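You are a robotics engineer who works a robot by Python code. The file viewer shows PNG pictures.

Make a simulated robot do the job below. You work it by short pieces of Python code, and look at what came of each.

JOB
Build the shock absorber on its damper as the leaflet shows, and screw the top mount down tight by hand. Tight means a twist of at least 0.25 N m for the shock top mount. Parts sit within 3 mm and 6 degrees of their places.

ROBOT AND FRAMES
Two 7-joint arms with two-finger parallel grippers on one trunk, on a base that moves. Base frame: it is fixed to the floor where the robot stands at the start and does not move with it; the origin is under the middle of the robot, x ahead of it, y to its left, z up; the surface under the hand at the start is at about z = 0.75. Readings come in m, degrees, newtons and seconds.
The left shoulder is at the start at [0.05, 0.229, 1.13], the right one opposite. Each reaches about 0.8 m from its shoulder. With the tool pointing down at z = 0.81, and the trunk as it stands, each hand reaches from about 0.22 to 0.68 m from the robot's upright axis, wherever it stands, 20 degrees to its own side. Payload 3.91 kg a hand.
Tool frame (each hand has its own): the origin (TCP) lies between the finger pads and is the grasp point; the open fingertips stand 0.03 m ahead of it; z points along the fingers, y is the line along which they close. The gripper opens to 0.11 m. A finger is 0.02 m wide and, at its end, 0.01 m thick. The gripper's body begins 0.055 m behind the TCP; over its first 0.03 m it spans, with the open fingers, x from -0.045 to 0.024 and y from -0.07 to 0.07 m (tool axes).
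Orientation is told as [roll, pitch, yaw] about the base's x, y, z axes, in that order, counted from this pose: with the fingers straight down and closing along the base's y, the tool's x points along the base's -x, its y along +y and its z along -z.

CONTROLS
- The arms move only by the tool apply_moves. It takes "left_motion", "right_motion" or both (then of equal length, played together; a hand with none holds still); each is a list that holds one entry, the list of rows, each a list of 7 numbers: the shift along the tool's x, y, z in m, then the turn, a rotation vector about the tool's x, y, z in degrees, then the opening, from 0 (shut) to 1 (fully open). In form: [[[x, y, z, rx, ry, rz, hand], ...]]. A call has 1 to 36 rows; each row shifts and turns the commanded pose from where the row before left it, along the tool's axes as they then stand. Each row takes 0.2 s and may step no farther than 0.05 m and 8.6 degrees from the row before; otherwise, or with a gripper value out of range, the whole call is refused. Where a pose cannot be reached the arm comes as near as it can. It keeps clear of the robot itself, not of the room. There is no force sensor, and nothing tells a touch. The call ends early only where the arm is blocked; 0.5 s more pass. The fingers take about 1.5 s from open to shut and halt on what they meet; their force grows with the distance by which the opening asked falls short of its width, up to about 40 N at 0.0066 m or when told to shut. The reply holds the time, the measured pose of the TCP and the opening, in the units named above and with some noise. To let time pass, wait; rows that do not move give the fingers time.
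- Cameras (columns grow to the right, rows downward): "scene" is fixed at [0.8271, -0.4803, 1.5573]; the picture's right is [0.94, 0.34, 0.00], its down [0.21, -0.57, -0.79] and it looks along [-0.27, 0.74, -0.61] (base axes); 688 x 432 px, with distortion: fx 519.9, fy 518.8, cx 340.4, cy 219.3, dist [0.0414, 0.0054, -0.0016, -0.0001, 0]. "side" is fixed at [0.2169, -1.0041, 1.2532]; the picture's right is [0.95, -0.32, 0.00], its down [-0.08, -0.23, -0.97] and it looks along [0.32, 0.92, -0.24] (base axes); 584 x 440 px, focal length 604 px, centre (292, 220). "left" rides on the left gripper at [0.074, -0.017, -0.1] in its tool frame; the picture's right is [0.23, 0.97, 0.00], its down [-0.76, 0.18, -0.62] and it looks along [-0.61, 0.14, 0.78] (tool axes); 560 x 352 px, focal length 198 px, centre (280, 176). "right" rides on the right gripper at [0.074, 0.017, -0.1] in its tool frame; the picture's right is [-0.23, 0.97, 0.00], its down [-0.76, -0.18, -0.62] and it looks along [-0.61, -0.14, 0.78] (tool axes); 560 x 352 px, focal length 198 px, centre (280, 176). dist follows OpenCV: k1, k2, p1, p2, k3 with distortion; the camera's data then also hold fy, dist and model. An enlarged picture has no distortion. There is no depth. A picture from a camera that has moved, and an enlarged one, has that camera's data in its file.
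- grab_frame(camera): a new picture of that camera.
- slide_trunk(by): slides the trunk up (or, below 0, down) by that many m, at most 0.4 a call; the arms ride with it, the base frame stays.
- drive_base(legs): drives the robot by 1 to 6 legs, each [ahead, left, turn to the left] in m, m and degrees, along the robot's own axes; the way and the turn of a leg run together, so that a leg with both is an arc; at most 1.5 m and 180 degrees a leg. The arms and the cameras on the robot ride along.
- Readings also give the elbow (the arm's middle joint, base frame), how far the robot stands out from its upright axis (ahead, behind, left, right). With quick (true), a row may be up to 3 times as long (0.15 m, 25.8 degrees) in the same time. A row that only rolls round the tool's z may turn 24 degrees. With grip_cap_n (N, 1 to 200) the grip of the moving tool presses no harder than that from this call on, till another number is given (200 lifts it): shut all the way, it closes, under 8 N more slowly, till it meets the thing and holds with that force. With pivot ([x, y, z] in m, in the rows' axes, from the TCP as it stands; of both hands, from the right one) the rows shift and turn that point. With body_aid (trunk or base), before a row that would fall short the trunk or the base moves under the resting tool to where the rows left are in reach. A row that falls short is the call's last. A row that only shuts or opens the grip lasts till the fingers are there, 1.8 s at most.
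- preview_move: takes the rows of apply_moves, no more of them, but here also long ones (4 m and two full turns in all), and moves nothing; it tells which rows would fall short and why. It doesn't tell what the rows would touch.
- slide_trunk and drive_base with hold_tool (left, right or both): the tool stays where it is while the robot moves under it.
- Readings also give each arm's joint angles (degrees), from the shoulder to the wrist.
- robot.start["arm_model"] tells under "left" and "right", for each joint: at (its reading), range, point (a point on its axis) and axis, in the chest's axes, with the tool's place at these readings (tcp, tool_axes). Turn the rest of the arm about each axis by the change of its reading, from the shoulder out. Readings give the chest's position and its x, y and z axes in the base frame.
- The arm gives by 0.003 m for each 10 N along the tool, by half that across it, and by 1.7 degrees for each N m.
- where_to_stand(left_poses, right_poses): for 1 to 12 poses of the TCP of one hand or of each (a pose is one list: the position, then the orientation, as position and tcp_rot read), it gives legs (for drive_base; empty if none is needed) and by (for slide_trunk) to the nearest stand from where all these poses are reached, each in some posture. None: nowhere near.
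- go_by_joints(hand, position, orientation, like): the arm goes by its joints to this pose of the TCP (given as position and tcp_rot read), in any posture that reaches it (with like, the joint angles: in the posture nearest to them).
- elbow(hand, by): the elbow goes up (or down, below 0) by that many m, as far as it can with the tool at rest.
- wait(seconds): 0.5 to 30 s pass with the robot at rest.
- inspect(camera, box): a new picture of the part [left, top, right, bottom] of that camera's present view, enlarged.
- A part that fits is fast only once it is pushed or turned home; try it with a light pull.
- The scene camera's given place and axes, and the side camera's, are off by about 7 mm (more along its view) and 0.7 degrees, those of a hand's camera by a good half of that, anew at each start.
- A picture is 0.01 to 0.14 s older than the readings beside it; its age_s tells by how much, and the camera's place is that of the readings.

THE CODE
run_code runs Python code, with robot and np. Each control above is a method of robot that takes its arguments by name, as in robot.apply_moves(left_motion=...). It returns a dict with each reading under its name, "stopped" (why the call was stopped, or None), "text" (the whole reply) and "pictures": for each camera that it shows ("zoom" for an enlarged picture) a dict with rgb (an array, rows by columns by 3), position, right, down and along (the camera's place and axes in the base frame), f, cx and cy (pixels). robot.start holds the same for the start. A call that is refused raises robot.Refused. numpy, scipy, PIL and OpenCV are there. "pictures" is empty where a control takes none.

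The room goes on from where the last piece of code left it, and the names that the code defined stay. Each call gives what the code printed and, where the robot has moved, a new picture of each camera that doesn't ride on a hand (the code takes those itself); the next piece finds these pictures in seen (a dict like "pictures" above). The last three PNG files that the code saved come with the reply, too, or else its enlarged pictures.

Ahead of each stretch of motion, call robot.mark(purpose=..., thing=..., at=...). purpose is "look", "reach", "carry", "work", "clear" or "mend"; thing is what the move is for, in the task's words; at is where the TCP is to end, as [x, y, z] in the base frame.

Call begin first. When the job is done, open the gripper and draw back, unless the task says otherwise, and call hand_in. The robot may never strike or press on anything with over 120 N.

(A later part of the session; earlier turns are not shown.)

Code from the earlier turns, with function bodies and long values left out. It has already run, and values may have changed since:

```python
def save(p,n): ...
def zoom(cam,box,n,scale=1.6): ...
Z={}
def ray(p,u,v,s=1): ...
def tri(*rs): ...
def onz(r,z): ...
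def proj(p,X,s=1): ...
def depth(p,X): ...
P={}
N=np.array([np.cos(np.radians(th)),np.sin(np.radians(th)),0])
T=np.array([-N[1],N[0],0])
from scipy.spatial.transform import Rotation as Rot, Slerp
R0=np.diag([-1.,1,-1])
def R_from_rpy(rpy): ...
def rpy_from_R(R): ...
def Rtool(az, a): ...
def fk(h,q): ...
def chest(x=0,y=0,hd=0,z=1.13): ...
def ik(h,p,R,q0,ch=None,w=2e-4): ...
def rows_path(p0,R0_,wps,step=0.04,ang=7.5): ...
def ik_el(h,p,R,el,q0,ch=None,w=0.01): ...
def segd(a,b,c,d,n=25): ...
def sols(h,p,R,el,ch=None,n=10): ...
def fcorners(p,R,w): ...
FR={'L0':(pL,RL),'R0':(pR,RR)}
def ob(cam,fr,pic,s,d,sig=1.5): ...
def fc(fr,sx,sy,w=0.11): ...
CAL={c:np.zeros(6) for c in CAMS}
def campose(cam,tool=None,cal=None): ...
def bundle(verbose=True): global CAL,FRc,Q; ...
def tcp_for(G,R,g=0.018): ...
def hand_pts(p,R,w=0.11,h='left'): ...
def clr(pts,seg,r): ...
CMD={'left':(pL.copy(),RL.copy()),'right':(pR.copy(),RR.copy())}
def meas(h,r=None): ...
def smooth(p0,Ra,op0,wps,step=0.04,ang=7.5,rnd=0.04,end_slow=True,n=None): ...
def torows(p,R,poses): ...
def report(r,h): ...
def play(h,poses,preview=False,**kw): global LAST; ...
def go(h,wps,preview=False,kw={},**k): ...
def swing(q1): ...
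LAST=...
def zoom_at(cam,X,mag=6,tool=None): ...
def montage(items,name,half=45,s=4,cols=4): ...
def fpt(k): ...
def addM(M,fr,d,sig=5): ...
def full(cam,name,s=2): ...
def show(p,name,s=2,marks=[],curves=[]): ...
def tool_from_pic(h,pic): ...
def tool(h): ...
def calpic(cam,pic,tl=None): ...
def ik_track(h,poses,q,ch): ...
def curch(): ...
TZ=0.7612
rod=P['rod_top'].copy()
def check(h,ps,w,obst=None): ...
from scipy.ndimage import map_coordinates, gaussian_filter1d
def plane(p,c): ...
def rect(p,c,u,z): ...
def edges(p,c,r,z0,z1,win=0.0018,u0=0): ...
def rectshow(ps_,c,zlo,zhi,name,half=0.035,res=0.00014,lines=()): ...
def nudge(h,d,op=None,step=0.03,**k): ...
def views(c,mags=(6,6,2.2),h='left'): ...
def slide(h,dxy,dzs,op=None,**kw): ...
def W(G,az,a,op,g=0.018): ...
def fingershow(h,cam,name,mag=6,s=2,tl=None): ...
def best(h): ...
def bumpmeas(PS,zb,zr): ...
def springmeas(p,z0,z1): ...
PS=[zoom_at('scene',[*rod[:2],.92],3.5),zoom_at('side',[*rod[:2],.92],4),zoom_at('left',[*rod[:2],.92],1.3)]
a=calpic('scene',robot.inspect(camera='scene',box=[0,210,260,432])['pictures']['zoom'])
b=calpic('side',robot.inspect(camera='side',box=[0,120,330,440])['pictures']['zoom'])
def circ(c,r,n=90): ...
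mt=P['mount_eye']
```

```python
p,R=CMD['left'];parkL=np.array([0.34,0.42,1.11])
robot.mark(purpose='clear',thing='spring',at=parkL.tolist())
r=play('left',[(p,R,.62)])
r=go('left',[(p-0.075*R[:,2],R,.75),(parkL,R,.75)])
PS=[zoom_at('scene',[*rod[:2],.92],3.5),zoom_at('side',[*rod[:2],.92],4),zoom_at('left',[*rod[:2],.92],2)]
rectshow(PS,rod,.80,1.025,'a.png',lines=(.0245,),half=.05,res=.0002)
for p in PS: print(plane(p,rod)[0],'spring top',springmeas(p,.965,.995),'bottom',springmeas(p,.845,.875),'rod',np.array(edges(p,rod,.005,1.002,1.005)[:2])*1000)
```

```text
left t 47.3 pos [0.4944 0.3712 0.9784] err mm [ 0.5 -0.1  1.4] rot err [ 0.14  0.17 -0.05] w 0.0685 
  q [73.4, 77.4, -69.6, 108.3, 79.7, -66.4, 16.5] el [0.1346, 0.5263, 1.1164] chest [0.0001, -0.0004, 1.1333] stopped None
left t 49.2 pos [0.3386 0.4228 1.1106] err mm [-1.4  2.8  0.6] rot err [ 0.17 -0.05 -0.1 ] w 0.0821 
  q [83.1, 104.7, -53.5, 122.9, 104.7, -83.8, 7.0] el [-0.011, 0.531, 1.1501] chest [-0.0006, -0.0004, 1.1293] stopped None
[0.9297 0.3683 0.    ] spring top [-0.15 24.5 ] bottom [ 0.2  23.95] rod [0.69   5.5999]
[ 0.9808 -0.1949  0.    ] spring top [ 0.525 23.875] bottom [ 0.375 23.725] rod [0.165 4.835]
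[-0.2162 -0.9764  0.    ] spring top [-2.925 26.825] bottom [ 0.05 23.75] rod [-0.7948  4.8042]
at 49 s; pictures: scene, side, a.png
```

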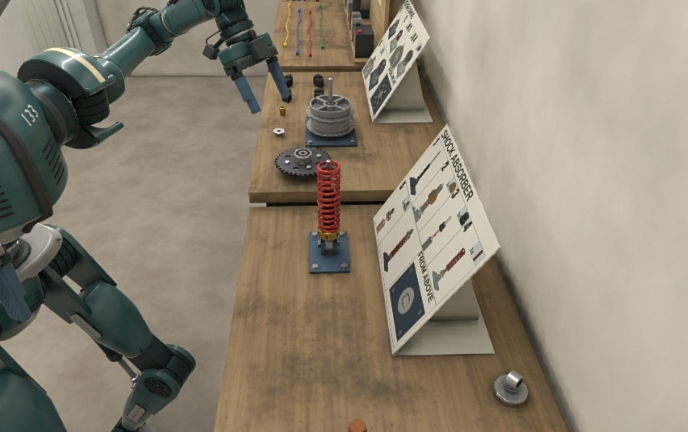

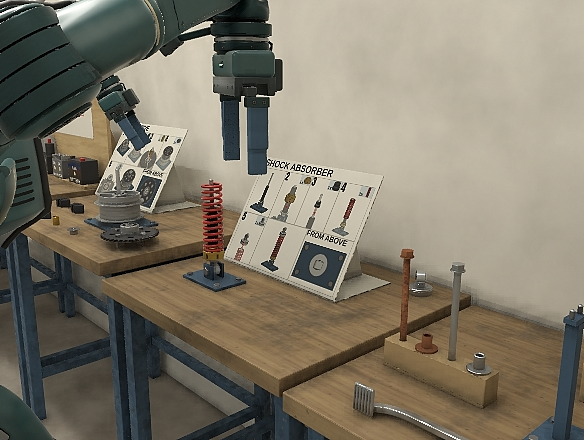

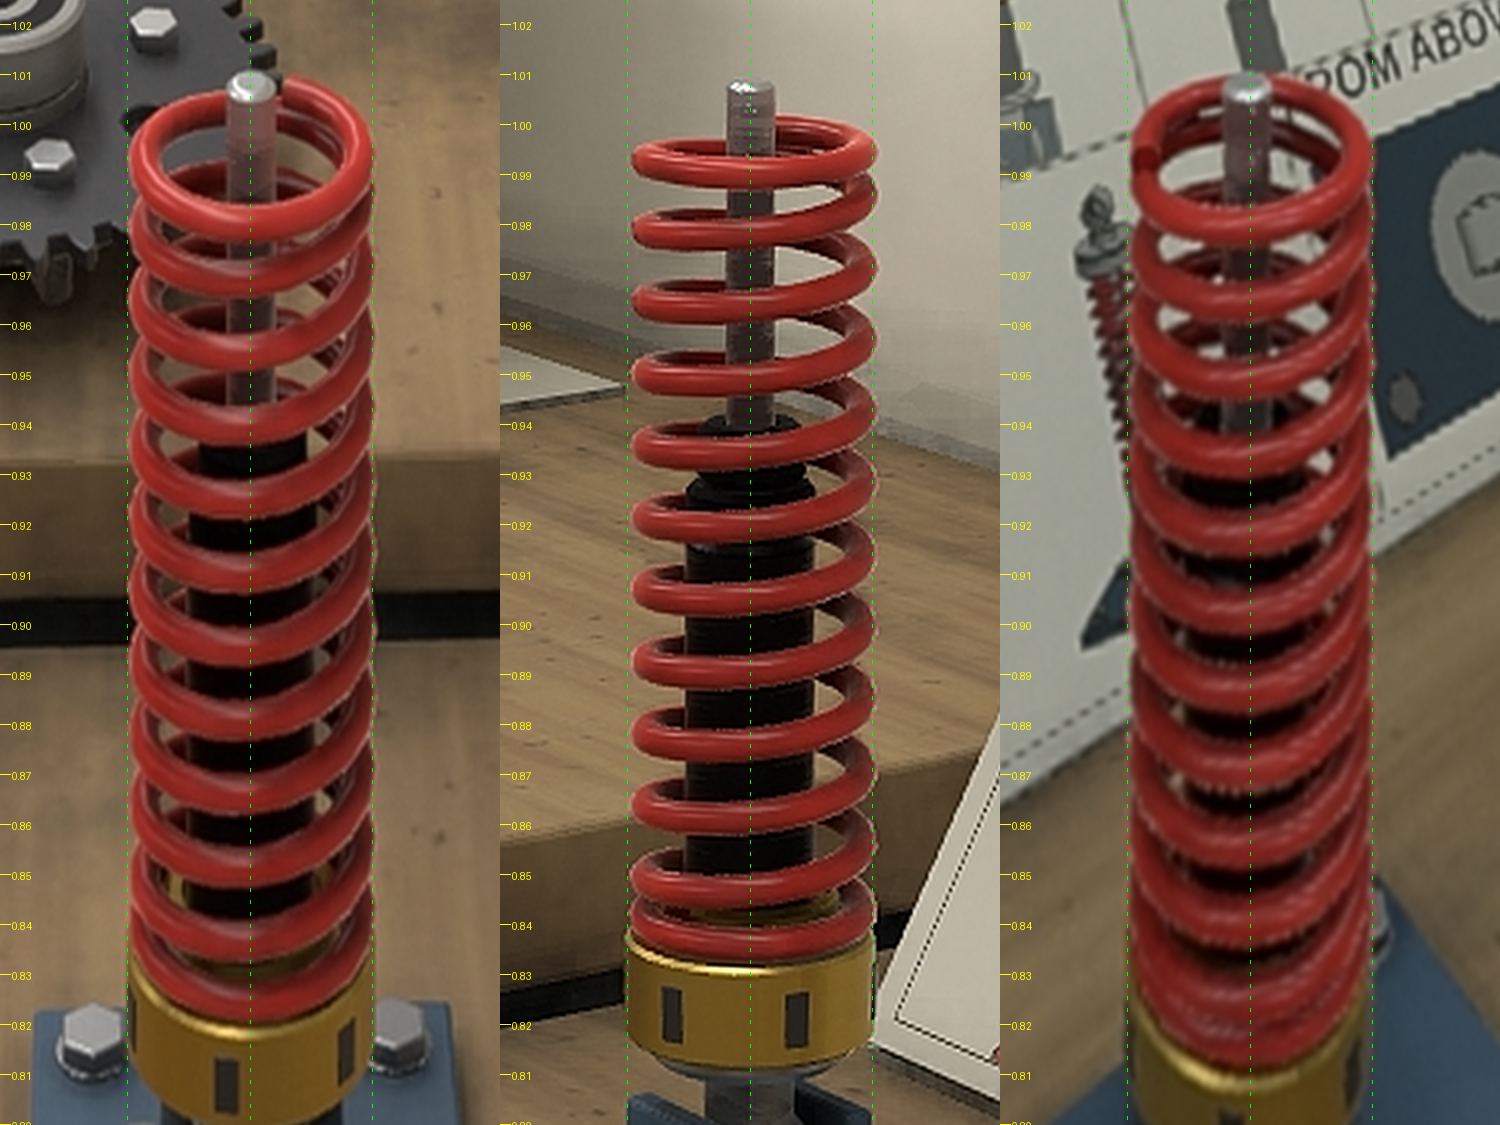

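```python
def Rz(a): return Rot.from_euler('z',a,degrees=True).as_matrix()
def Rdown(yaw): return Rz(yaw)@R0
bx=0.17*N-0.025*T;hd=62;print(bx)
ch=chest(bx[0],bx[1],hd,1.13)
p0=bx+Rz(hd)@np.array([.401,-.302,1.171]);mtp=np.array([mt[0],mt[1],0.8155])
ps=smooth(p0,Rdown(hd),1,[([.80,.10,1.12],Rdown(63),.6),([mt[0]-.005,mt[1]-.012,.95],Rdown(63),.45),(mtp,Rdown(63),.45)])
LFE=(P['lf_BR'],P['lf_TR']);BOLT=(np.array([.7315,-.128,.76]),np.array([.7315,-.128,.96]))
def leafclr(pts):
    a=P['lf_BR'];e1=P['lf_BL']-a;e2=P['lf_TR']-a;d=pts-a
    s=np.clip(d@e1/(e1@e1),0,1);t=np.clip(d@e2/(e2@e2),0,1)
    return np.linalg.norm(d-s[:,None]*e1-t[:,None]*e2,axis=1).min()
def checkR(ps,q,ch):
    o=ik_track('right',ps,q,ch)
    for (p,R,op),(q,e,pts) in zip(ps,o):
        hp=hand_pts(p,R,op*.11,'right');fa=pts[3]+np.linspace(0,1,20)[:,None]*(pts[5]-pts[3])
        print(p.round(3),q.round(0),'e%.4f'%e,'el',pts[3].round(2),'hand leaf %.3f wall %.3f'%(leafclr(hp),0.975-(hp@N).max()),'arm leaf %.3f bolt %.3f'%(leafclr(fa),segd(pts[3],pts[5],*BOLT)))
    return o
o=checkR(ps,LAST['right_joint angles'],ch)
print('carry, trunk up')
ch2=chest(bx[0],bx[1],hd,1.275)
ps2=smooth(mtp+[0,0,.145],Rdown(63),.2,[([.88,.09,1.10],Rdown(63),.2),([.65,.2,1.12],Rdown(75),.2),([rod[0],rod[1],1.09],Rdown(90),.2),([rod[0],rod[1],1.045],Rdown(90),.2)])
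o2=checkR(ps2,o[-1][0],ch2)
```

```text
[0.1666 0.042  0.    ]
[0.639 0.239 1.166] [ 133.   61. -103.  100.  -65.  111. -139.] e0.0000 el [ 0.68 -0.03  1.24] hand leaf 0.173 wall 0.237 arm leaf 0.344 bolt 0.299
[0.667 0.215 1.158] [ 133.   67. -103.  100.  -68.  113. -144.] e0.0001 el [ 0.69 -0.06  1.22] hand leaf 0.156 wall 0.219 arm leaf 0.336 bolt 0.276
[0.696 0.19  1.15 ] [ 134.   72. -104.   99.  -71.  115. -150.] e0.0005 el [ 0.69 -0.08  1.21] hand leaf 0.139 wall 0.202 arm leaf 0.328 bolt 0.255
[0.725 0.165 1.141] [ 136.   76. -106.   98.  -75.  115. -157.] e0.0252 el [ 0.69 -0.1   1.19] hand leaf 0.124 wall 0.185 arm leaf 0.320 bolt 0.240
[0.754 0.14  1.133] [ 139.   80. -110.   95.  -78.  115. -164.] e0.0450 el [ 0.68 -0.12  1.18] hand leaf 0.117 wall 0.168 arm leaf 0.312 bolt 0.227
[0.782 0.117 1.124] [ 141.   83. -113.   92.  -82.  115. -171.] e0.0544 el [ 0.68 -0.13  1.17] hand leaf 0.119 wall 0.151 arm leaf 0.304 bolt 0.216
[0.808 0.106 1.105] [ 141.   84. -115.   89.  -86.  115. -172.] e0.0858 el [ 0.68 -0.13  1.16] hand leaf 0.113 wall 0.131 arm leaf 0.288 bolt 0.209
[0.831 0.107 1.076] [ 138.   84. -117.   85.  -88.  111. -172.] e0.1574 el [ 0.68 -0.13  1.16] hand leaf 0.084 wall 0.109 arm leaf 0.259 bolt 0.205
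[0.853 0.112 1.045] [ 133.   83. -119.   81.  -88.  104. -172.] e0.2201 el [ 0.68 -0.13  1.16] hand leaf 0.058 wall 0.087 arm leaf 0.227 bolt 0.205
[0.875 0.117 1.014] [ 129.   81. -122.   75.  -86.   98. -172.] e0.2838 el [ 0.69 -0.11  1.16] hand leaf 0.048 wall 0.065 arm leaf 0.198 bolt 0.207
[0.897 0.122 0.982] [ 123.   78. -123.   69.  -84.   91. -172.] e0.3528 el [ 0.69 -0.1   1.16] hand leaf 0.031 wall 0.042 arm leaf 0.173 bolt 0.210
[0.914 0.126 0.949] [ 116.   75. -124.   63.  -80.   85. -172.] e0.4115 el [ 0.7  -0.08  1.16] hand leaf 0.032 wall 0.025 arm leaf 0.150 bolt 0.210
[0.921 0.13  0.912] [ 109.   73. -123.   59.  -77.   80. -172.] e0.4473 el [ 0.7  -0.07  1.15] hand leaf 0.034 wall 0.017 arm leaf 0.126 bolt 0.205
[0.923 0.133 0.873] [ 101.   71. -122.   57.  -75.   74. -172.] e0.4680 el [ 0.7  -0.06  1.14] hand leaf 0.046 wall 0.014 arm leaf 0.105 bolt 0.197
[0.924 0.137 0.835] [  93.   69. -120.   53.  -72.   70. -172.] e0.4962 el [ 0.7  -0.04  1.13] hand leaf 0.052 wall 0.011 arm leaf 0.094 bolt 0.189
[0.925 0.139 0.816] [  88.   67. -117.   50.  -71.   68. -172.] e0.5156 el [ 0.7  -0.03  1.12] hand leaf 0.053 wall 0.010 arm leaf 0.093 bolt 0.183
carry, trunk up
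[0.918 0.131 0.981] [  90.   71. -114.   55.  -76.   70. -172.] e0.4714 el [ 0.7  -0.05  1.27] hand leaf 0.032 wall 0.019 arm leaf 0.173 bolt 0.309
[0.907 0.119 1.015] [  95.   77. -112.   64.  -81.   75. -172.] e0.4088 el [ 0.7  -0.08  1.28] hand leaf 0.056 wall 0.034 arm leaf 0.203 bolt 0.314
[0.896 0.108 1.05 ] [ 100.   82. -110.   70.  -85.   82. -172.] e0.3649 el [ 0.69 -0.11  1.28] hand leaf 0.077 wall 0.049 arm leaf 0.236 bolt 0.318
[0.883 0.099 1.081] [ 105.   85. -107.   76.  -88.   88. -172.] e0.3271 el [ 0.68 -0.13  1.28] hand leaf 0.086 wall 0.064 arm leaf 0.266 bolt 0.321
[0.86  0.101 1.099] [ 107.   88. -105.   83.  -90.   92. -172.] e0.2650 el [ 0.68 -0.14  1.28] hand leaf 0.090 wall 0.084 arm leaf 0.281 bolt 0.322
[0.828 0.115 1.105] [ 108.   89. -105.   91.  -90.   93. -172.] e0.1740 el [ 0.68 -0.14  1.28] hand leaf 0.091 wall 0.108 arm leaf 0.283 bolt 0.322
[0.794 0.131 1.108] [ 108.   89. -104.   98.  -89.   94. -172.] e0.0788 el [ 0.68 -0.15  1.28] hand leaf 0.091 wall 0.132 arm leaf 0.287 bolt 0.323
[0.76  0.148 1.11 ] [ 108.   88. -104.  105.  -88.   94. -171.] e0.0000 el [ 0.68 -0.14  1.28] hand leaf 0.100 wall 0.157 arm leaf 0.295 bolt 0.324
[0.725 0.164 1.113] [ 108.   87. -104.  110.  -87.   94. -166.] e0.0001 el [ 0.68 -0.13  1.28] hand leaf 0.121 wall 0.181 arm leaf 0.307 bolt 0.326
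[0.691 0.18  1.116] [ 108.   84. -104.  115.  -86.   93. -160.] e0.0001 el [ 0.69 -0.12  1.29] hand leaf 0.144 wall 0.206 arm leaf 0.321 bolt 0.330
[0.659 0.199 1.118] [ 108.   80. -104.  118.  -85.   92. -155.] e0.0000 el [ 0.69 -0.1   1.29] hand leaf 0.164 wall 0.228 arm leaf 0.334 bolt 0.337
[0.63  0.222 1.116] [ 108.   74. -104.  119.  -84.   90. -150.] e0.0000 el [ 0.7  -0.07  1.3 ] hand leaf 0.178 wall 0.245 arm leaf 0.342 bolt 0.348
[0.605 0.25  1.111] [ 106.   67. -104.  119.  -84.   88. -147.] e0.0000 el [ 0.7  -0.03  1.31] hand leaf 0.187 wall 0.257 arm leaf 0.346 bolt 0.362
[0.58  0.278 1.106] [ 105.   60. -104.  117.  -84.   86. -145.] e0.0000 el [0.7  0.   1.31] hand leaf 0.195 wall 0.269 arm leaf 0.350 bolt 0.379
[0.555 0.306 1.101] [ 104.   53. -103.  114.  -84.   85. -143.] e0.0000 el [0.69 0.04 1.32] hand leaf 0.204 wall 0.281 arm leaf 0.354 bolt 0.397
[0.529 0.334 1.096] [ 102.   46. -103.  110.  -83.   83. -142.] e0.0000 el [0.68 0.08 1.32] hand leaf 0.212 wall 0.294 arm leaf 0.357 bolt 0.417
[0.508 0.358 1.086] [ 101.   40. -103.  107.  -84.   82. -142.] e0.0001 el [0.67 0.11 1.32] hand leaf 0.216 wall 0.304 arm leaf 0.354 bolt 0.432
[0.496 0.371 1.064] [  98.   37. -104.  104.  -86.   80. -142.] e0.0000 el [0.66 0.13 1.31] hand leaf 0.210 wall 0.310 arm leaf 0.345 bolt 0.435
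[0.496 0.371 1.045] [  96.   36. -105.  104.  -88.   78. -142.] e0.0000 el [0.66 0.13 1.3 ] hand leaf 0.201 wall 0.310 arm leaf 0.335 bolt 0.430
at 49 s; pictures: none, as the robot has not moved
```

```python
lc=calpic('scene',Z['lf_c'])
print('wall n',[onz(ray(lc,u,v,2),TZ)@N for u,v in((850,400),(1048,860))],'mount n,t',mt@N,mt@T,'leaf t',P['lf_TR']@T,P['lf_foot']@T)
mtp=np.array([mt[0],mt[1],TZ+0.0335]);ym=20
ps=smooth(p0,Rdown(hd),1,[([.80,.115,1.10],Rdown(35),.8),([mt[0]-.008,mt[1]-.018,.93],Rdown(ym),.7),(mtp,Rdown(ym),.7)])
o=checkR(ps,LAST['right_joint angles'],ch)
print('carry, trunk up')
ps2=smooth(mtp+[0,0,.145],Rdown(ym),.5,[([.885,.10,1.09],Rdown(28),.5),([.67,.19,1.10],Rdown(70),.5),([rod[0],rod[1],1.08],Rdown(115),.5),([rod[0],rod[1],1.045],Rdown(115),.5)])
o2=checkR(ps2,o[-1][0],ch2)
```

```text
wall n [np.float64(0.9768688493325698), np.float64(0.9841796392803852)] mount n,t 0.9076336507315472 -0.22613674127508898 leaf t -0.14280739038058252 -0.1432591207096905
[0.639 0.241 1.164] [ 133.   61. -103.  100.  -65.  111. -137.] e0.0000 el [ 0.68 -0.03  1.24] hand leaf 0.172 wall 0.237 arm leaf 0.343 bolt 0.300
[0.668 0.218 1.153] [ 133.   66. -104.  100.  -68.  112. -137.] e0.0001 el [ 0.69 -0.06  1.22] hand leaf 0.154 wall 0.222 arm leaf 0.333 bolt 0.277
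[0.697 0.196 1.141] [ 134.   71. -106.  100.  -72.  113. -139.] e0.0000 el [ 0.69 -0.08  1.21] hand leaf 0.137 wall 0.206 arm leaf 0.322 bolt 0.256
[0.726 0.173 1.13 ] [ 134.   76. -106.   98.  -75.  114. -140.] e0.0000 el [ 0.69 -0.1   1.19] hand leaf 0.122 wall 0.188 arm leaf 0.310 bolt 0.238
[0.755 0.15  1.118] [ 134.   80. -107.   96.  -79.  115. -142.] e0.0004 el [ 0.69 -0.11  1.18] hand leaf 0.117 wall 0.171 arm leaf 0.297 bolt 0.223
[0.783 0.13  1.105] [ 134.   83. -108.   93.  -83.  115. -145.] e0.0000 el [ 0.68 -0.12  1.17] hand leaf 0.107 wall 0.153 arm leaf 0.285 bolt 0.212
[0.808 0.118 1.084] [ 132.   84. -110.   89.  -86.  112. -147.] e0.0000 el [ 0.68 -0.13  1.16] hand leaf 0.077 wall 0.134 arm leaf 0.265 bolt 0.204
[0.831 0.116 1.055] [ 129.   85. -112.   86.  -88.  107. -148.] e0.0000 el [ 0.68 -0.13  1.15] hand leaf 0.044 wall 0.115 arm leaf 0.236 bolt 0.200
[0.853 0.118 1.023] [ 126.   84. -115.   82.  -88.  101. -149.] e0.0000 el [ 0.68 -0.12  1.15] hand leaf 0.022 wall 0.095 arm leaf 0.205 bolt 0.199
[0.875 0.119 0.992] [ 122.   82. -117.   76.  -87.   95. -150.] e0.0000 el [ 0.69 -0.12  1.15] hand leaf 0.030 wall 0.075 arm leaf 0.177 bolt 0.199
[0.896 0.12  0.96 ] [ 117.   79. -120.   70.  -84.   89. -152.] e0.0000 el [ 0.69 -0.1   1.15] hand leaf 0.031 wall 0.056 arm leaf 0.154 bolt 0.200
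[0.912 0.122 0.926] [ 111.   76. -122.   64.  -81.   82. -153.] e0.0000 el [ 0.7  -0.08  1.15] hand leaf 0.035 wall 0.040 arm leaf 0.133 bolt 0.200
[0.919 0.126 0.89 ] [ 105.   74. -123.   59.  -77.   76. -155.] e0.0000 el [ 0.7  -0.07  1.15] hand leaf 0.040 wall 0.031 arm leaf 0.113 bolt 0.197
[0.922 0.131 0.852] [  98.   71. -124.   56.  -72.   71. -157.] e0.0000 el [ 0.7  -0.05  1.14] hand leaf 0.050 wall 0.027 arm leaf 0.099 bolt 0.192
[0.924 0.136 0.814] [  91.   67. -124.   51.  -67.   66. -159.] e0.0000 el [ 0.7  -0.03  1.12] hand leaf 0.045 wall 0.023 arm leaf 0.094 bolt 0.188
[0.925 0.139 0.795] [  87.   65. -123.   47.  -65.   63. -161.] e0.0000 el [ 0.7  -0.02  1.11] hand leaf 0.042 wall 0.021 arm leaf 0.094 bolt 0.187
carry, trunk up
[0.919 0.133 0.961] [  92.   68. -124.   53.  -69.   65. -159.] e0.0001 el [ 0.7  -0.04  1.27] hand leaf 0.031 wall 0.029 arm leaf 0.157 bolt 0.310
[0.91  0.124 0.996] [ 101.   74. -125.   61.  -75.   70. -157.] e0.0000 el [ 0.7  -0.07  1.28] hand leaf 0.041 wall 0.042 arm leaf 0.187 bolt 0.318
[0.901 0.115 1.031] [ 108.   78. -124.   68.  -80.   76. -156.] e0.0000 el [ 0.69 -0.09  1.29] hand leaf 0.057 wall 0.053 arm leaf 0.219 bolt 0.324
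[0.89  0.107 1.065] [ 114.   82. -122.   73.  -85.   83. -156.] e0.0000 el [ 0.69 -0.11  1.29] hand leaf 0.060 wall 0.065 arm leaf 0.250 bolt 0.327
[0.87  0.108 1.085] [ 117.   85. -120.   80.  -87.   88. -155.] e0.0000 el [ 0.68 -0.13  1.29] hand leaf 0.060 wall 0.082 arm leaf 0.267 bolt 0.327
[0.839 0.119 1.092] [ 119.   87. -119.   88.  -89.   90. -155.] e0.0000 el [ 0.68 -0.14  1.28] hand leaf 0.063 wall 0.105 arm leaf 0.269 bolt 0.325
[0.804 0.134 1.094] [ 119.   88. -119.   95.  -89.   90. -154.] e0.0000 el [ 0.68 -0.14  1.28] hand leaf 0.083 wall 0.131 arm leaf 0.271 bolt 0.324
[0.77  0.148 1.095] [ 119.   88. -119.  102.  -89.   91. -154.] e0.0000 el [ 0.68 -0.14  1.28] hand leaf 0.091 wall 0.157 arm leaf 0.278 bolt 0.325
[0.735 0.163 1.097] [ 119.   86. -119.  108.  -88.   90. -154.] e0.0000 el [ 0.68 -0.13  1.29] hand leaf 0.101 wall 0.180 arm leaf 0.289 bolt 0.329
[0.701 0.178 1.098] [ 119.   84. -119.  114.  -87.   89. -153.] e0.0001 el [ 0.69 -0.12  1.29] hand leaf 0.120 wall 0.202 arm leaf 0.302 bolt 0.334
[0.669 0.196 1.099] [ 119.   80. -119.  117.  -86.   87. -153.] e0.0000 el [ 0.69 -0.1   1.3 ] hand leaf 0.137 wall 0.221 arm leaf 0.314 bolt 0.344
[0.641 0.22  1.097] [ 117.   74. -119.  118.  -85.   84. -153.] e0.0001 el [ 0.7  -0.07  1.31] hand leaf 0.149 wall 0.236 arm leaf 0.321 bolt 0.360
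[0.615 0.247 1.094] [ 115.   67. -118.  118.  -83.   82. -154.] e0.0000 el [ 0.7  -0.04  1.33] hand leaf 0.158 wall 0.248 arm leaf 0.327 bolt 0.378
[0.589 0.274 1.091] [ 113.   60. -117.  116.  -82.   79. -156.] e0.0000 el [ 0.7  -0.    1.33] hand leaf 0.168 wall 0.261 arm leaf 0.333 bolt 0.397
[0.563 0.301 1.088] [ 112.   53. -116.  114.  -82.   77. -158.] e0.0000 el [0.69 0.04 1.34] hand leaf 0.178 wall 0.275 arm leaf 0.340 bolt 0.417
[0.537 0.328 1.085] [ 110.   46. -114.  111.  -81.   76. -161.] e0.0000 el [0.68 0.07 1.34] hand leaf 0.189 wall 0.290 arm leaf 0.347 bolt 0.437
[0.513 0.353 1.079] [ 108.   40. -113.  107.  -80.   75. -165.] e0.0002 el [0.67 0.11 1.34] hand leaf 0.197 wall 0.305 arm leaf 0.352 bolt 0.454
[0.497 0.371 1.064] [ 105.   35. -113.  104.  -81.   73. -167.] e0.0000 el [0.66 0.13 1.34] hand leaf 0.197 wall 0.313 arm leaf 0.348 bolt 0.462
[0.496 0.371 1.045] [ 103.   34. -114.  104.  -83.   72. -167.] e0.0000 el [0.66 0.13 1.33] hand leaf 0.188 wall 0.313 arm leaf 0.336 bolt 0.458
at 49 s; pictures: none, as the robot has not moved
```

```python
th=np.radians(hd);V=np.array([[np.sin(th),-(1-np.cos(th))],[1-np.cos(th),np.sin(th)]])/th
leg=np.linalg.solve(V,bx[:2]);print(leg)
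robot.mark(purpose='reach',thing='shock top mount',at=mtp.tolist())
old={h:(CMD[h][0].copy(),CMD[h][1].copy()) for h in CMD}
r=robot.drive_base(legs=[[float(leg[0]),float(leg[1]),float(hd)]]);LAST=r;print(r['text'])
for h in CMD: print(h,tool(h)[0],rpy_from_R(tool(h)[1]))
```

```text
[ 0.1728 -0.0523]
time_s: 52.2
left_position: [-0.0491, 0.5383, 1.1094]
left_tcp_rot: [0.2, -29.8, 47.2]
left_width: 0.0821
left_joint angles: [83.0, 104.6, -53.5, 122.9, 104.8, -83.9, 7.1]
left_elbow: [-0.3108, 0.2771, 1.1506]
right_position: [0.6201, 0.2564, 1.1702]
right_tcp_rot: [-0.1, 0.1, 62.2]
right_width: 0.1098
right_joint angles: [132.7, 57.7, -102.3, 99.0, -63.4, 110.0, -136.5]
right_elbow: [0.6789, -0.0169, 1.2515]
trunk travel left (down, up): [-0.349, 0.154]
robot x, y, heading: [0.1644, 0.0434, 62.2]
stands out: [0.45, 0.295, 0.595, 0.547]
chest position: [0.1649, 0.0404, 1.1287]
chest axes: [[0.4648, 0.8854, -0.0001], [-0.8854, 0.4648, 0.0002], [0.0002, 0.0, 1.0]]
left [-0.0494  0.5382  1.1105] [ -0.0031 -29.8687  47.3986]
right [0.62   0.2557 1.1711] [-0.0038  0.1233 62.2034]
at 52 s; pictures: scene, side
```

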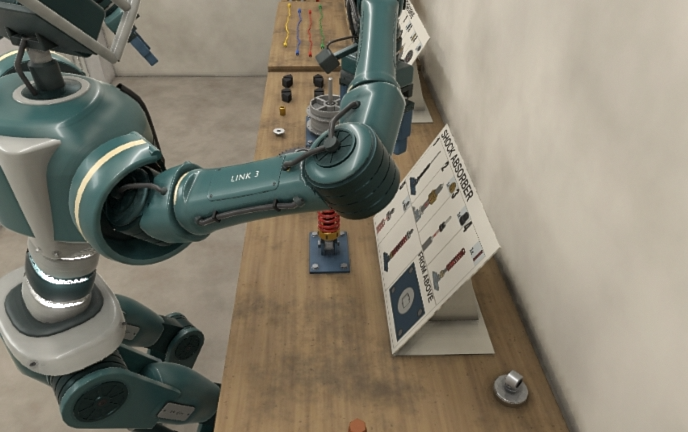

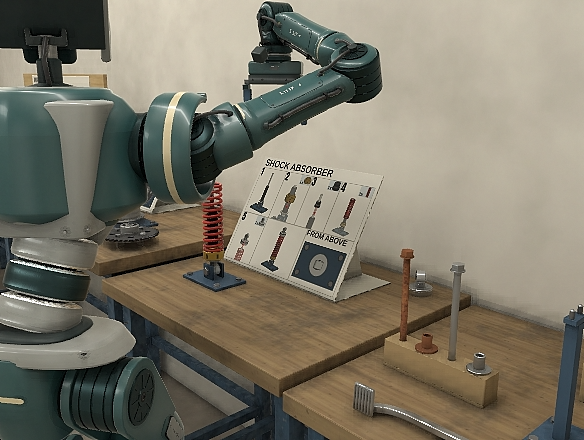

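```python
CMD['right']=(np.array([.6198,.2558,1.1707]),Rdown(62.25));CMD['left']=best('left')
FR['R2']=best('right')
full('right','b.png')
it=[(k,'right',P[k]) for k in('rod_top','bolt_fl','bolt_fr','bolt_br','lf_BR','lf_TR','lf_BL','mount_eye')]
M3=montage(it,'a.png')
```

```text
at 52 s; pictures: b.png, a.png
```

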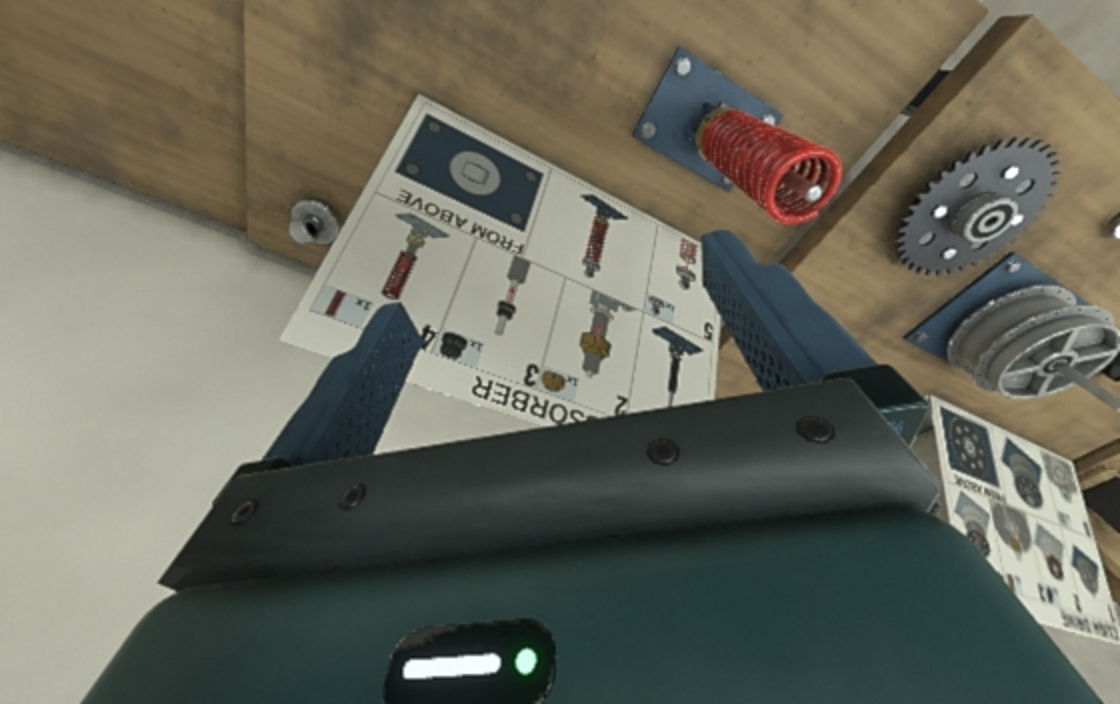

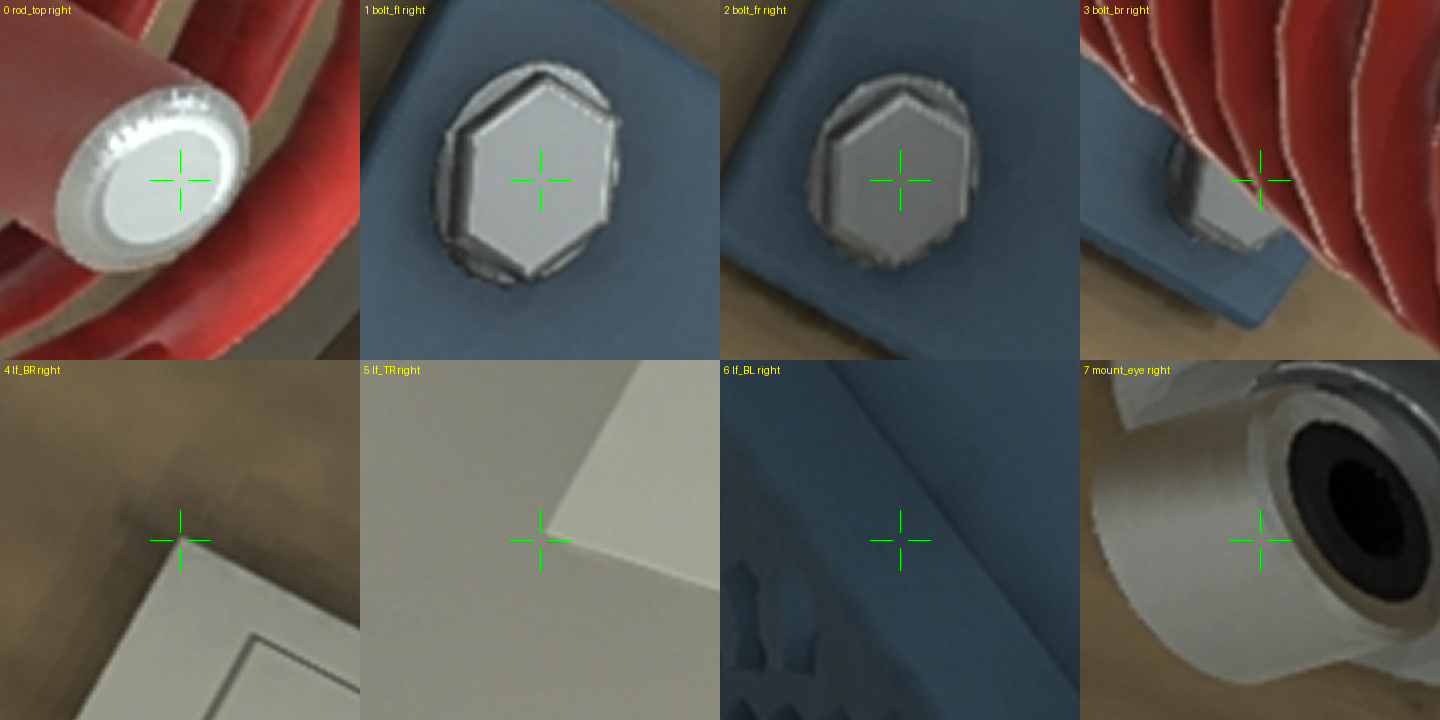

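```python
addM(M3,'R2',{0:(163,185),1:(538,176),2:(899,176),4:(182,536),5:(543,533)},4);addM(M3,'R2',{7:(1265,535)},10)
bundle(False);rod=P['rod_top'].copy();mt=P['mount_disc'].copy();print(rod,mt,P['pc1'],CAL['right'])
mtp=np.array([mt[0],mt[1],TZ+0.0335])
ps=smooth(*CMD['right'],1,[([.80,.095,1.11],Rdown(33),.8),([.885,.095,1.0],Rdown(22),.7),([mt[0]-.003,mt[1]-.008,.865],Rdown(ym),.7)])
psb=ps+smooth(*ps[-1],[(mtp,Rdown(ym),.7)],step=.025)
o=checkR(psb,LAST['right_joint angles'],curch());play('right',psb,preview=True);
```

```text
[0.4968 0.371  1.0078] [0.9257 0.1386 0.7744] [0.4831 0.2898 0.7608] [ 0.0039 -0.0004  0.0013 -0.004  -0.0003  0.0072]
[0.636 0.241 1.165] [ 133.   61. -103.   99.  -65.  111. -137.] e0.0000 el [ 0.68 -0.03  1.24] hand leaf 0.175 wall 0.240 arm leaf 0.344 bolt 0.300
[0.664 0.217 1.156] [ 134.   66. -104.  100.  -68.  113. -137.] e0.0001 el [ 0.68 -0.06  1.22] hand leaf 0.160 wall 0.226 arm leaf 0.337 bolt 0.277
[0.691 0.192 1.147] [ 135.   71. -105.  100.  -71.  114. -138.] e0.0000 el [ 0.69 -0.08  1.21] hand leaf 0.146 wall 0.213 arm leaf 0.328 bolt 0.256
[0.718 0.168 1.138] [ 136.   76. -107.   99.  -74.  115. -139.] e0.0145 el [ 0.69 -0.1   1.19] hand leaf 0.134 wall 0.197 arm leaf 0.319 bolt 0.239
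[0.746 0.144 1.128] [ 139.   80. -110.   97.  -78.  115. -141.] e0.0353 el [ 0.68 -0.12  1.18] hand leaf 0.132 wall 0.182 arm leaf 0.310 bolt 0.224
[0.773 0.119 1.119] [ 141.   83. -113.   94.  -82.  115. -144.] e0.0523 el [ 0.68 -0.13  1.17] hand leaf 0.126 wall 0.166 arm leaf 0.303 bolt 0.213
[0.799 0.102 1.104] [ 142.   86. -115.   91.  -86.  115. -146.] e0.0370 el [ 0.68 -0.14  1.16] hand leaf 0.100 wall 0.149 arm leaf 0.290 bolt 0.203
[0.823 0.095 1.08 ] [ 140.   87. -116.   87.  -89.  113. -148.] e0.0000 el [ 0.68 -0.14  1.15] hand leaf 0.074 wall 0.131 arm leaf 0.268 bolt 0.198
[0.846 0.095 1.05 ] [ 137.   87. -119.   83.  -90.  108. -149.] e0.0001 el [ 0.68 -0.14  1.15] hand leaf 0.051 wall 0.110 arm leaf 0.239 bolt 0.196
[0.869 0.096 1.02 ] [ 133.   85. -122.   78.  -89.  102. -150.] e0.0000 el [ 0.68 -0.13  1.15] hand leaf 0.050 wall 0.090 arm leaf 0.213 bolt 0.196
[0.886 0.099 0.988] [ 129.   83. -125.   74.  -87.   95. -151.] e0.0000 el [ 0.68 -0.12  1.15] hand leaf 0.051 wall 0.073 arm leaf 0.185 bolt 0.198
[0.898 0.107 0.953] [ 123.   81. -128.   70.  -84.   87. -152.] e0.0000 el [ 0.69 -0.11  1.15] hand leaf 0.042 wall 0.059 arm leaf 0.156 bolt 0.199
[0.908 0.117 0.918] [ 117.   77. -130.   65.  -79.   80. -153.] e0.0000 el [ 0.69 -0.09  1.16] hand leaf 0.036 wall 0.046 arm leaf 0.129 bolt 0.201
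[0.918 0.126 0.883] [ 109.   73. -131.   59.  -73.   74. -156.] e0.0000 el [ 0.7  -0.06  1.15] hand leaf 0.041 wall 0.033 arm leaf 0.109 bolt 0.202
[0.923 0.131 0.865] [ 105.   70. -131.   56.  -70.   71. -157.] e0.0000 el [ 0.7  -0.05  1.15] hand leaf 0.050 wall 0.027 arm leaf 0.103 bolt 0.202
[0.923 0.132 0.855] [ 103.   69. -131.   55.  -69.   70. -158.] e0.0000 el [ 0.7  -0.04  1.14] hand leaf 0.049 wall 0.026 arm leaf 0.099 bolt 0.200
[0.924 0.134 0.838] [  99.   68. -131.   53.  -66.   67. -159.] e0.0000 el [ 0.7  -0.04  1.14] hand leaf 0.046 wall 0.024 arm leaf 0.095 bolt 0.198
[0.925 0.136 0.82 ] [  95.   66. -130.   50.  -64.   65. -160.] e0.0000 el [ 0.7  -0.03  1.13] hand leaf 0.045 wall 0.023 arm leaf 0.094 bolt 0.196
[0.925 0.138 0.803] [  92.   64. -130.   48.  -62.   63. -161.] e0.0000 el [ 0.7  -0.02  1.12] hand leaf 0.044 wall 0.022 arm leaf 0.093 bolt 0.194
[0.926 0.139 0.795] [  90.   64. -129.   46.  -60.   62. -162.] e0.0000 el [ 0.7  -0.01  1.12] hand leaf 0.042 wall 0.021 arm leaf 0.093 bolt 0.193
20 every row is in reach
at 52 s; pictures: scene, side
```

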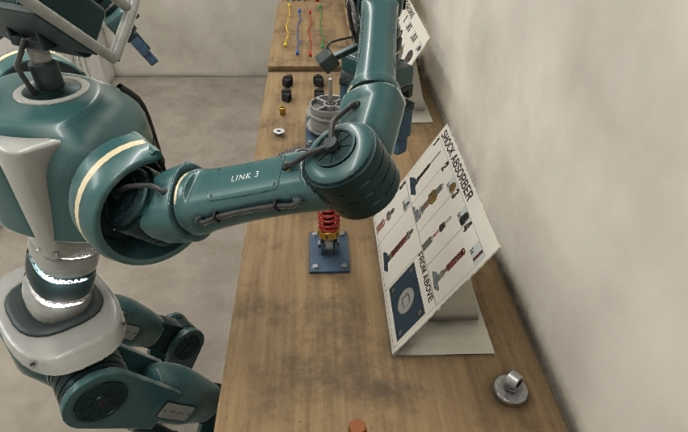

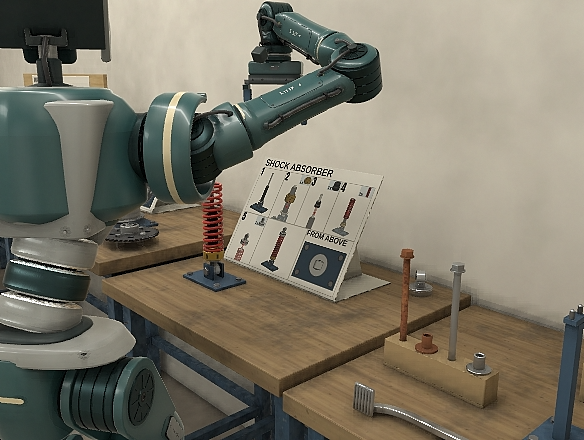

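```python
ps=smooth(*CMD['right'],1,[([.785,.095,1.085],Rdown(33),.8),([.885,.095,.985],Rdown(22),.7),([mt[0]-.003,mt[1]-.008,.865],Rdown(ym),.7)])
o=ik_track('right',ps,LAST['right_joint angles'],curch());print('min leaf',min(leafclr(hand_pts(p,R,op*.11,'right')) for p,R,op in ps),'max J6',max(x[0][5] for x in o))
robot.mark(purpose='reach',thing='shock top mount',at=mtp.tolist())
r=play('right',ps)
PS=[zoom_at('scene',mt,5),zoom_at('side',mt,5),zoom_at('right',mt,3)]
show(PS[2],'b.png',2,[mt],[circ(mt,.0272),circ([*mt[:2],TZ],.028)])
show(PS[1],'a.png',2,[mt],[circ(mt,.0272),circ([*mt[:2],TZ],.028)])
full('right','c.png');
```

```text
min leaf 0.03700779324641179 max J6 115.0
right t 56.2 pos [0.9223 0.1316 0.8642] err mm [-0.4  1.  -0.8] rot err [-0.15 -0.16  0.2 ] w 0.0769 
  q [98.5, 71.6, -120.3, 56.1, -75.2, 73.3, -156.2] el [0.7029, -0.0552, 1.1341] chest [0.1646, 0.0403, 1.129] stopped None
at 56 s; pictures: scene, side, b.png, a.png, c.png
```

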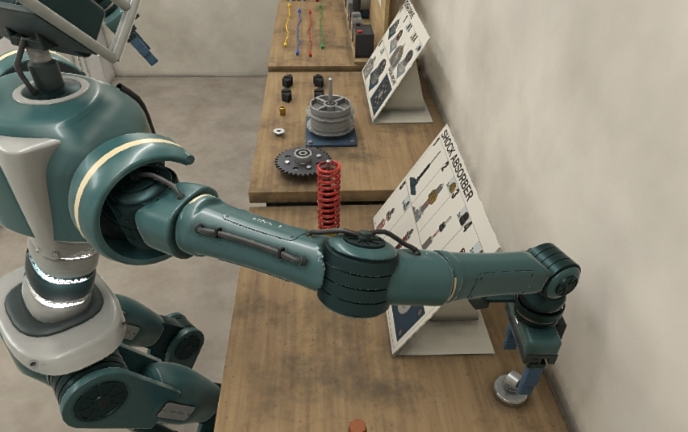

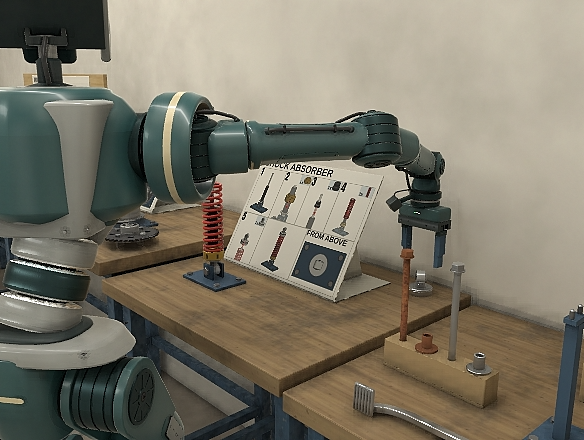

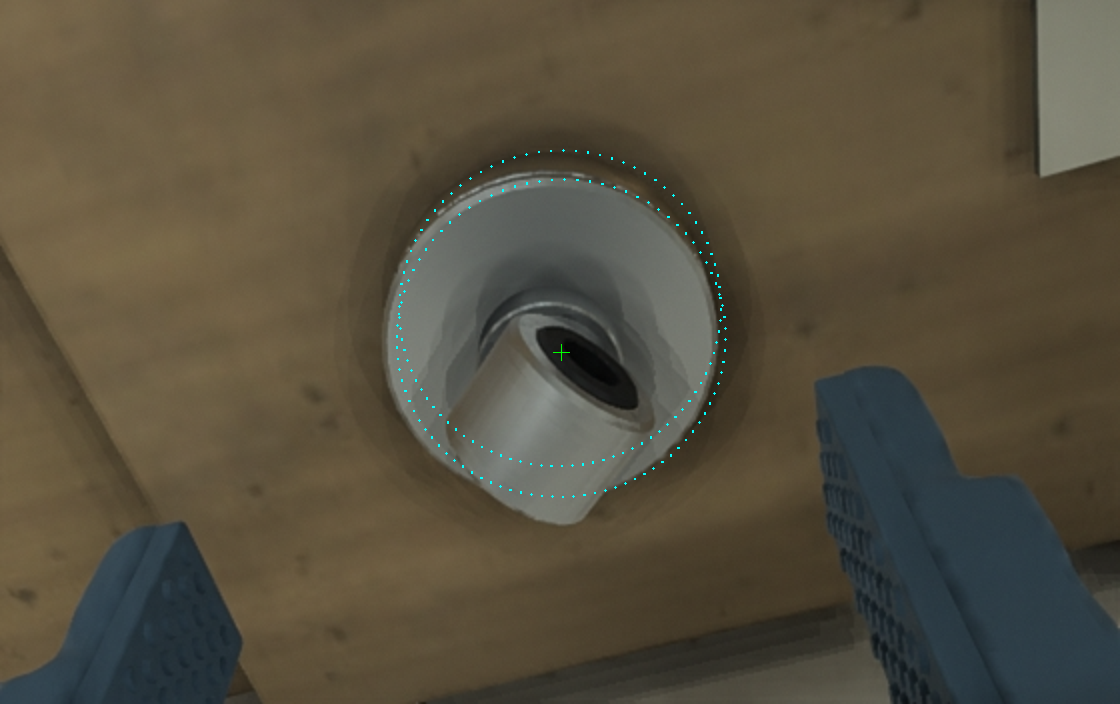

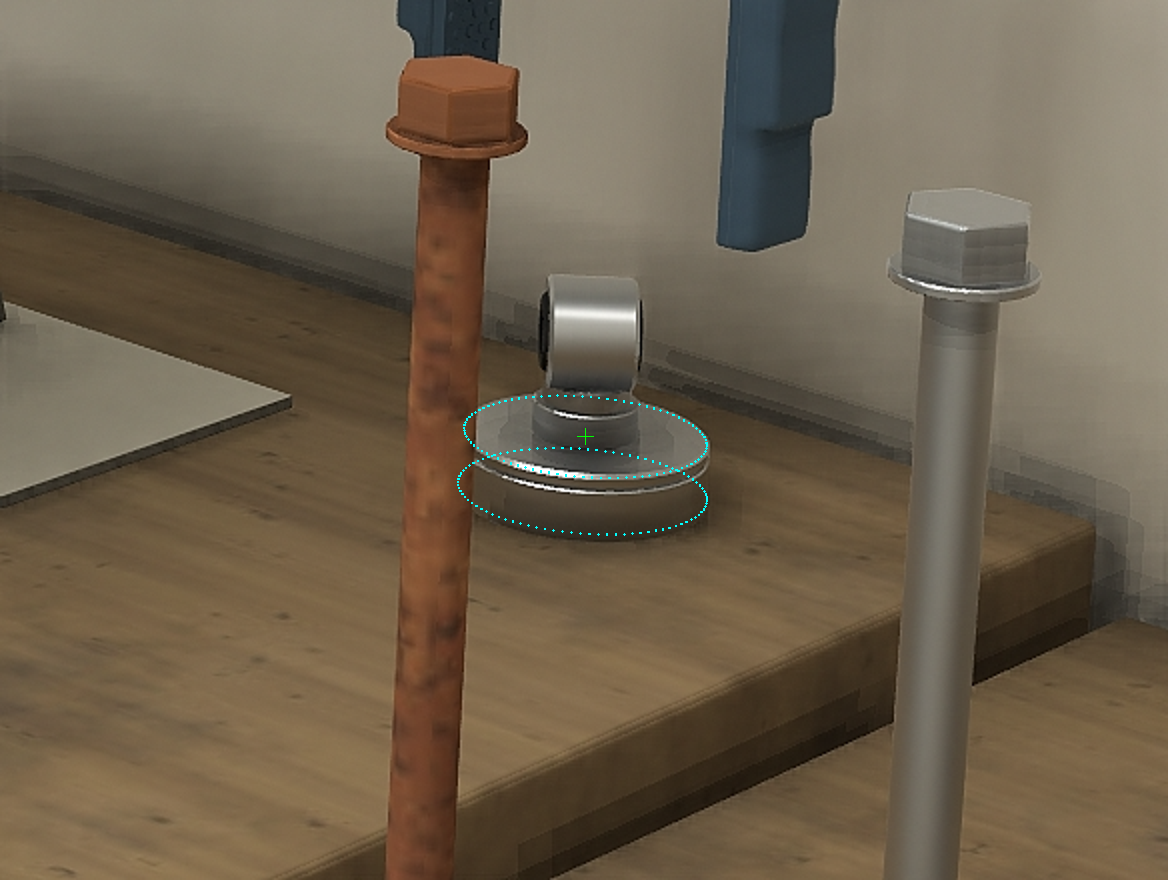

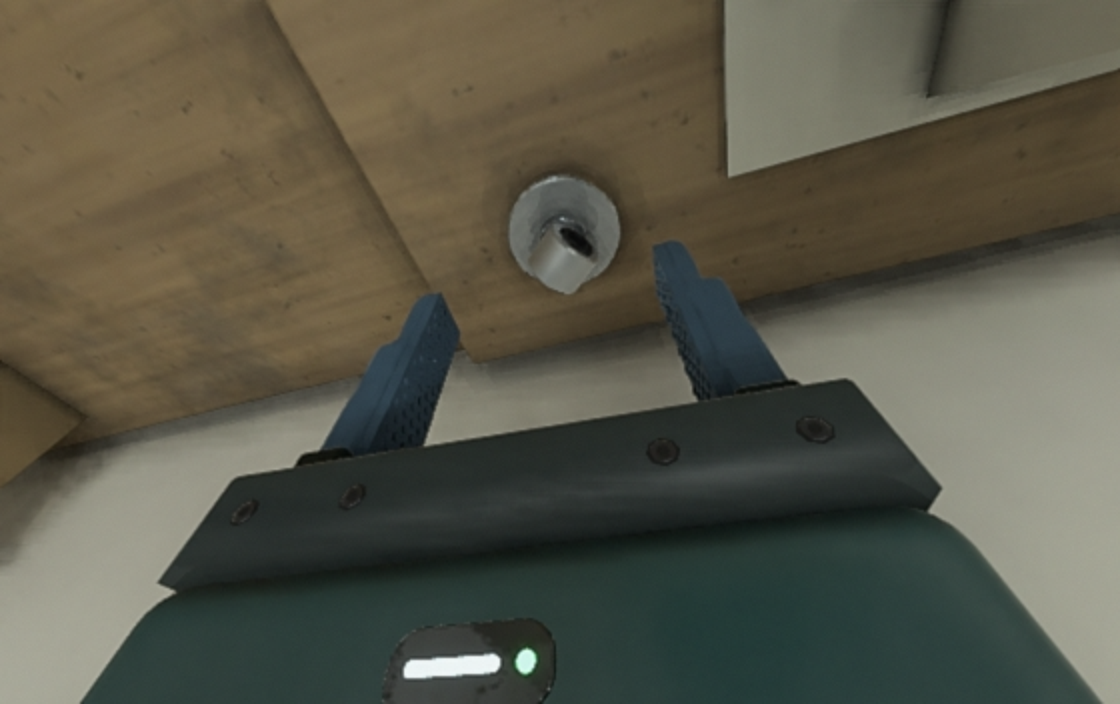

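```python
FR['R3']=best('right');ob('right','R3',PS[2],2,{'mount_disc':(553,352),'lf_foot':(1040,176)},2)
m2=onz(ray(PS[2],553,352,2),.7744);print(m2,mt, onz(ray(calpic('right',PS[2],best('right')),553,352,2),.7744))
mtc=(m2+onz(ray(calpic('right',PS[2],best('right')),553,352,2),.7744)+mt)/3
e=best('right')[0]-CMD['right'][0];print(e)
mtp=np.array([mtc[0],mtc[1],.7942])-0.5*e*[1,1,0]
r=go('right',[(mtp+[0,0,.03],Rdown(ym),.68),(mtp,Rdown(ym),.68)],step=.022,rnd=.01)
print(best('right')[0],mtc)
PS=[zoom_at('scene',mt,5),zoom_at('side',mt,5),zoom_at('right',mt,2.2)]
show(PS[2],'b.png',2,[mtc],[circ(mtc,.0272),circ([*mtc[:2],.76],.028)])
fingershow('right','side','a.png',tl=best('right'));
```

```text
[0.9258 0.1373 0.7744] [0.9257 0.1386 0.7744] [0.9253 0.1377 0.7744]
[ 0.0001  0.0006 -0.0005]
right t 57.7 pos [0.9252 0.1398 0.7941] err mm [-0.3  2.2 -0.1] rot err [-0.19 -0.07  0.3 ] w 0.075 
  q [84.7, 65.2, -118.6, 47.1, -67.7, 64.6, -160.5] el [0.7008, -0.021, 1.1067] chest [0.1647, 0.0403, 1.129] stopped None
[0.925  0.1389 0.7952] [0.9256 0.1379 0.7744]
at 58 s; pictures: scene, side, b.png, a.png
```

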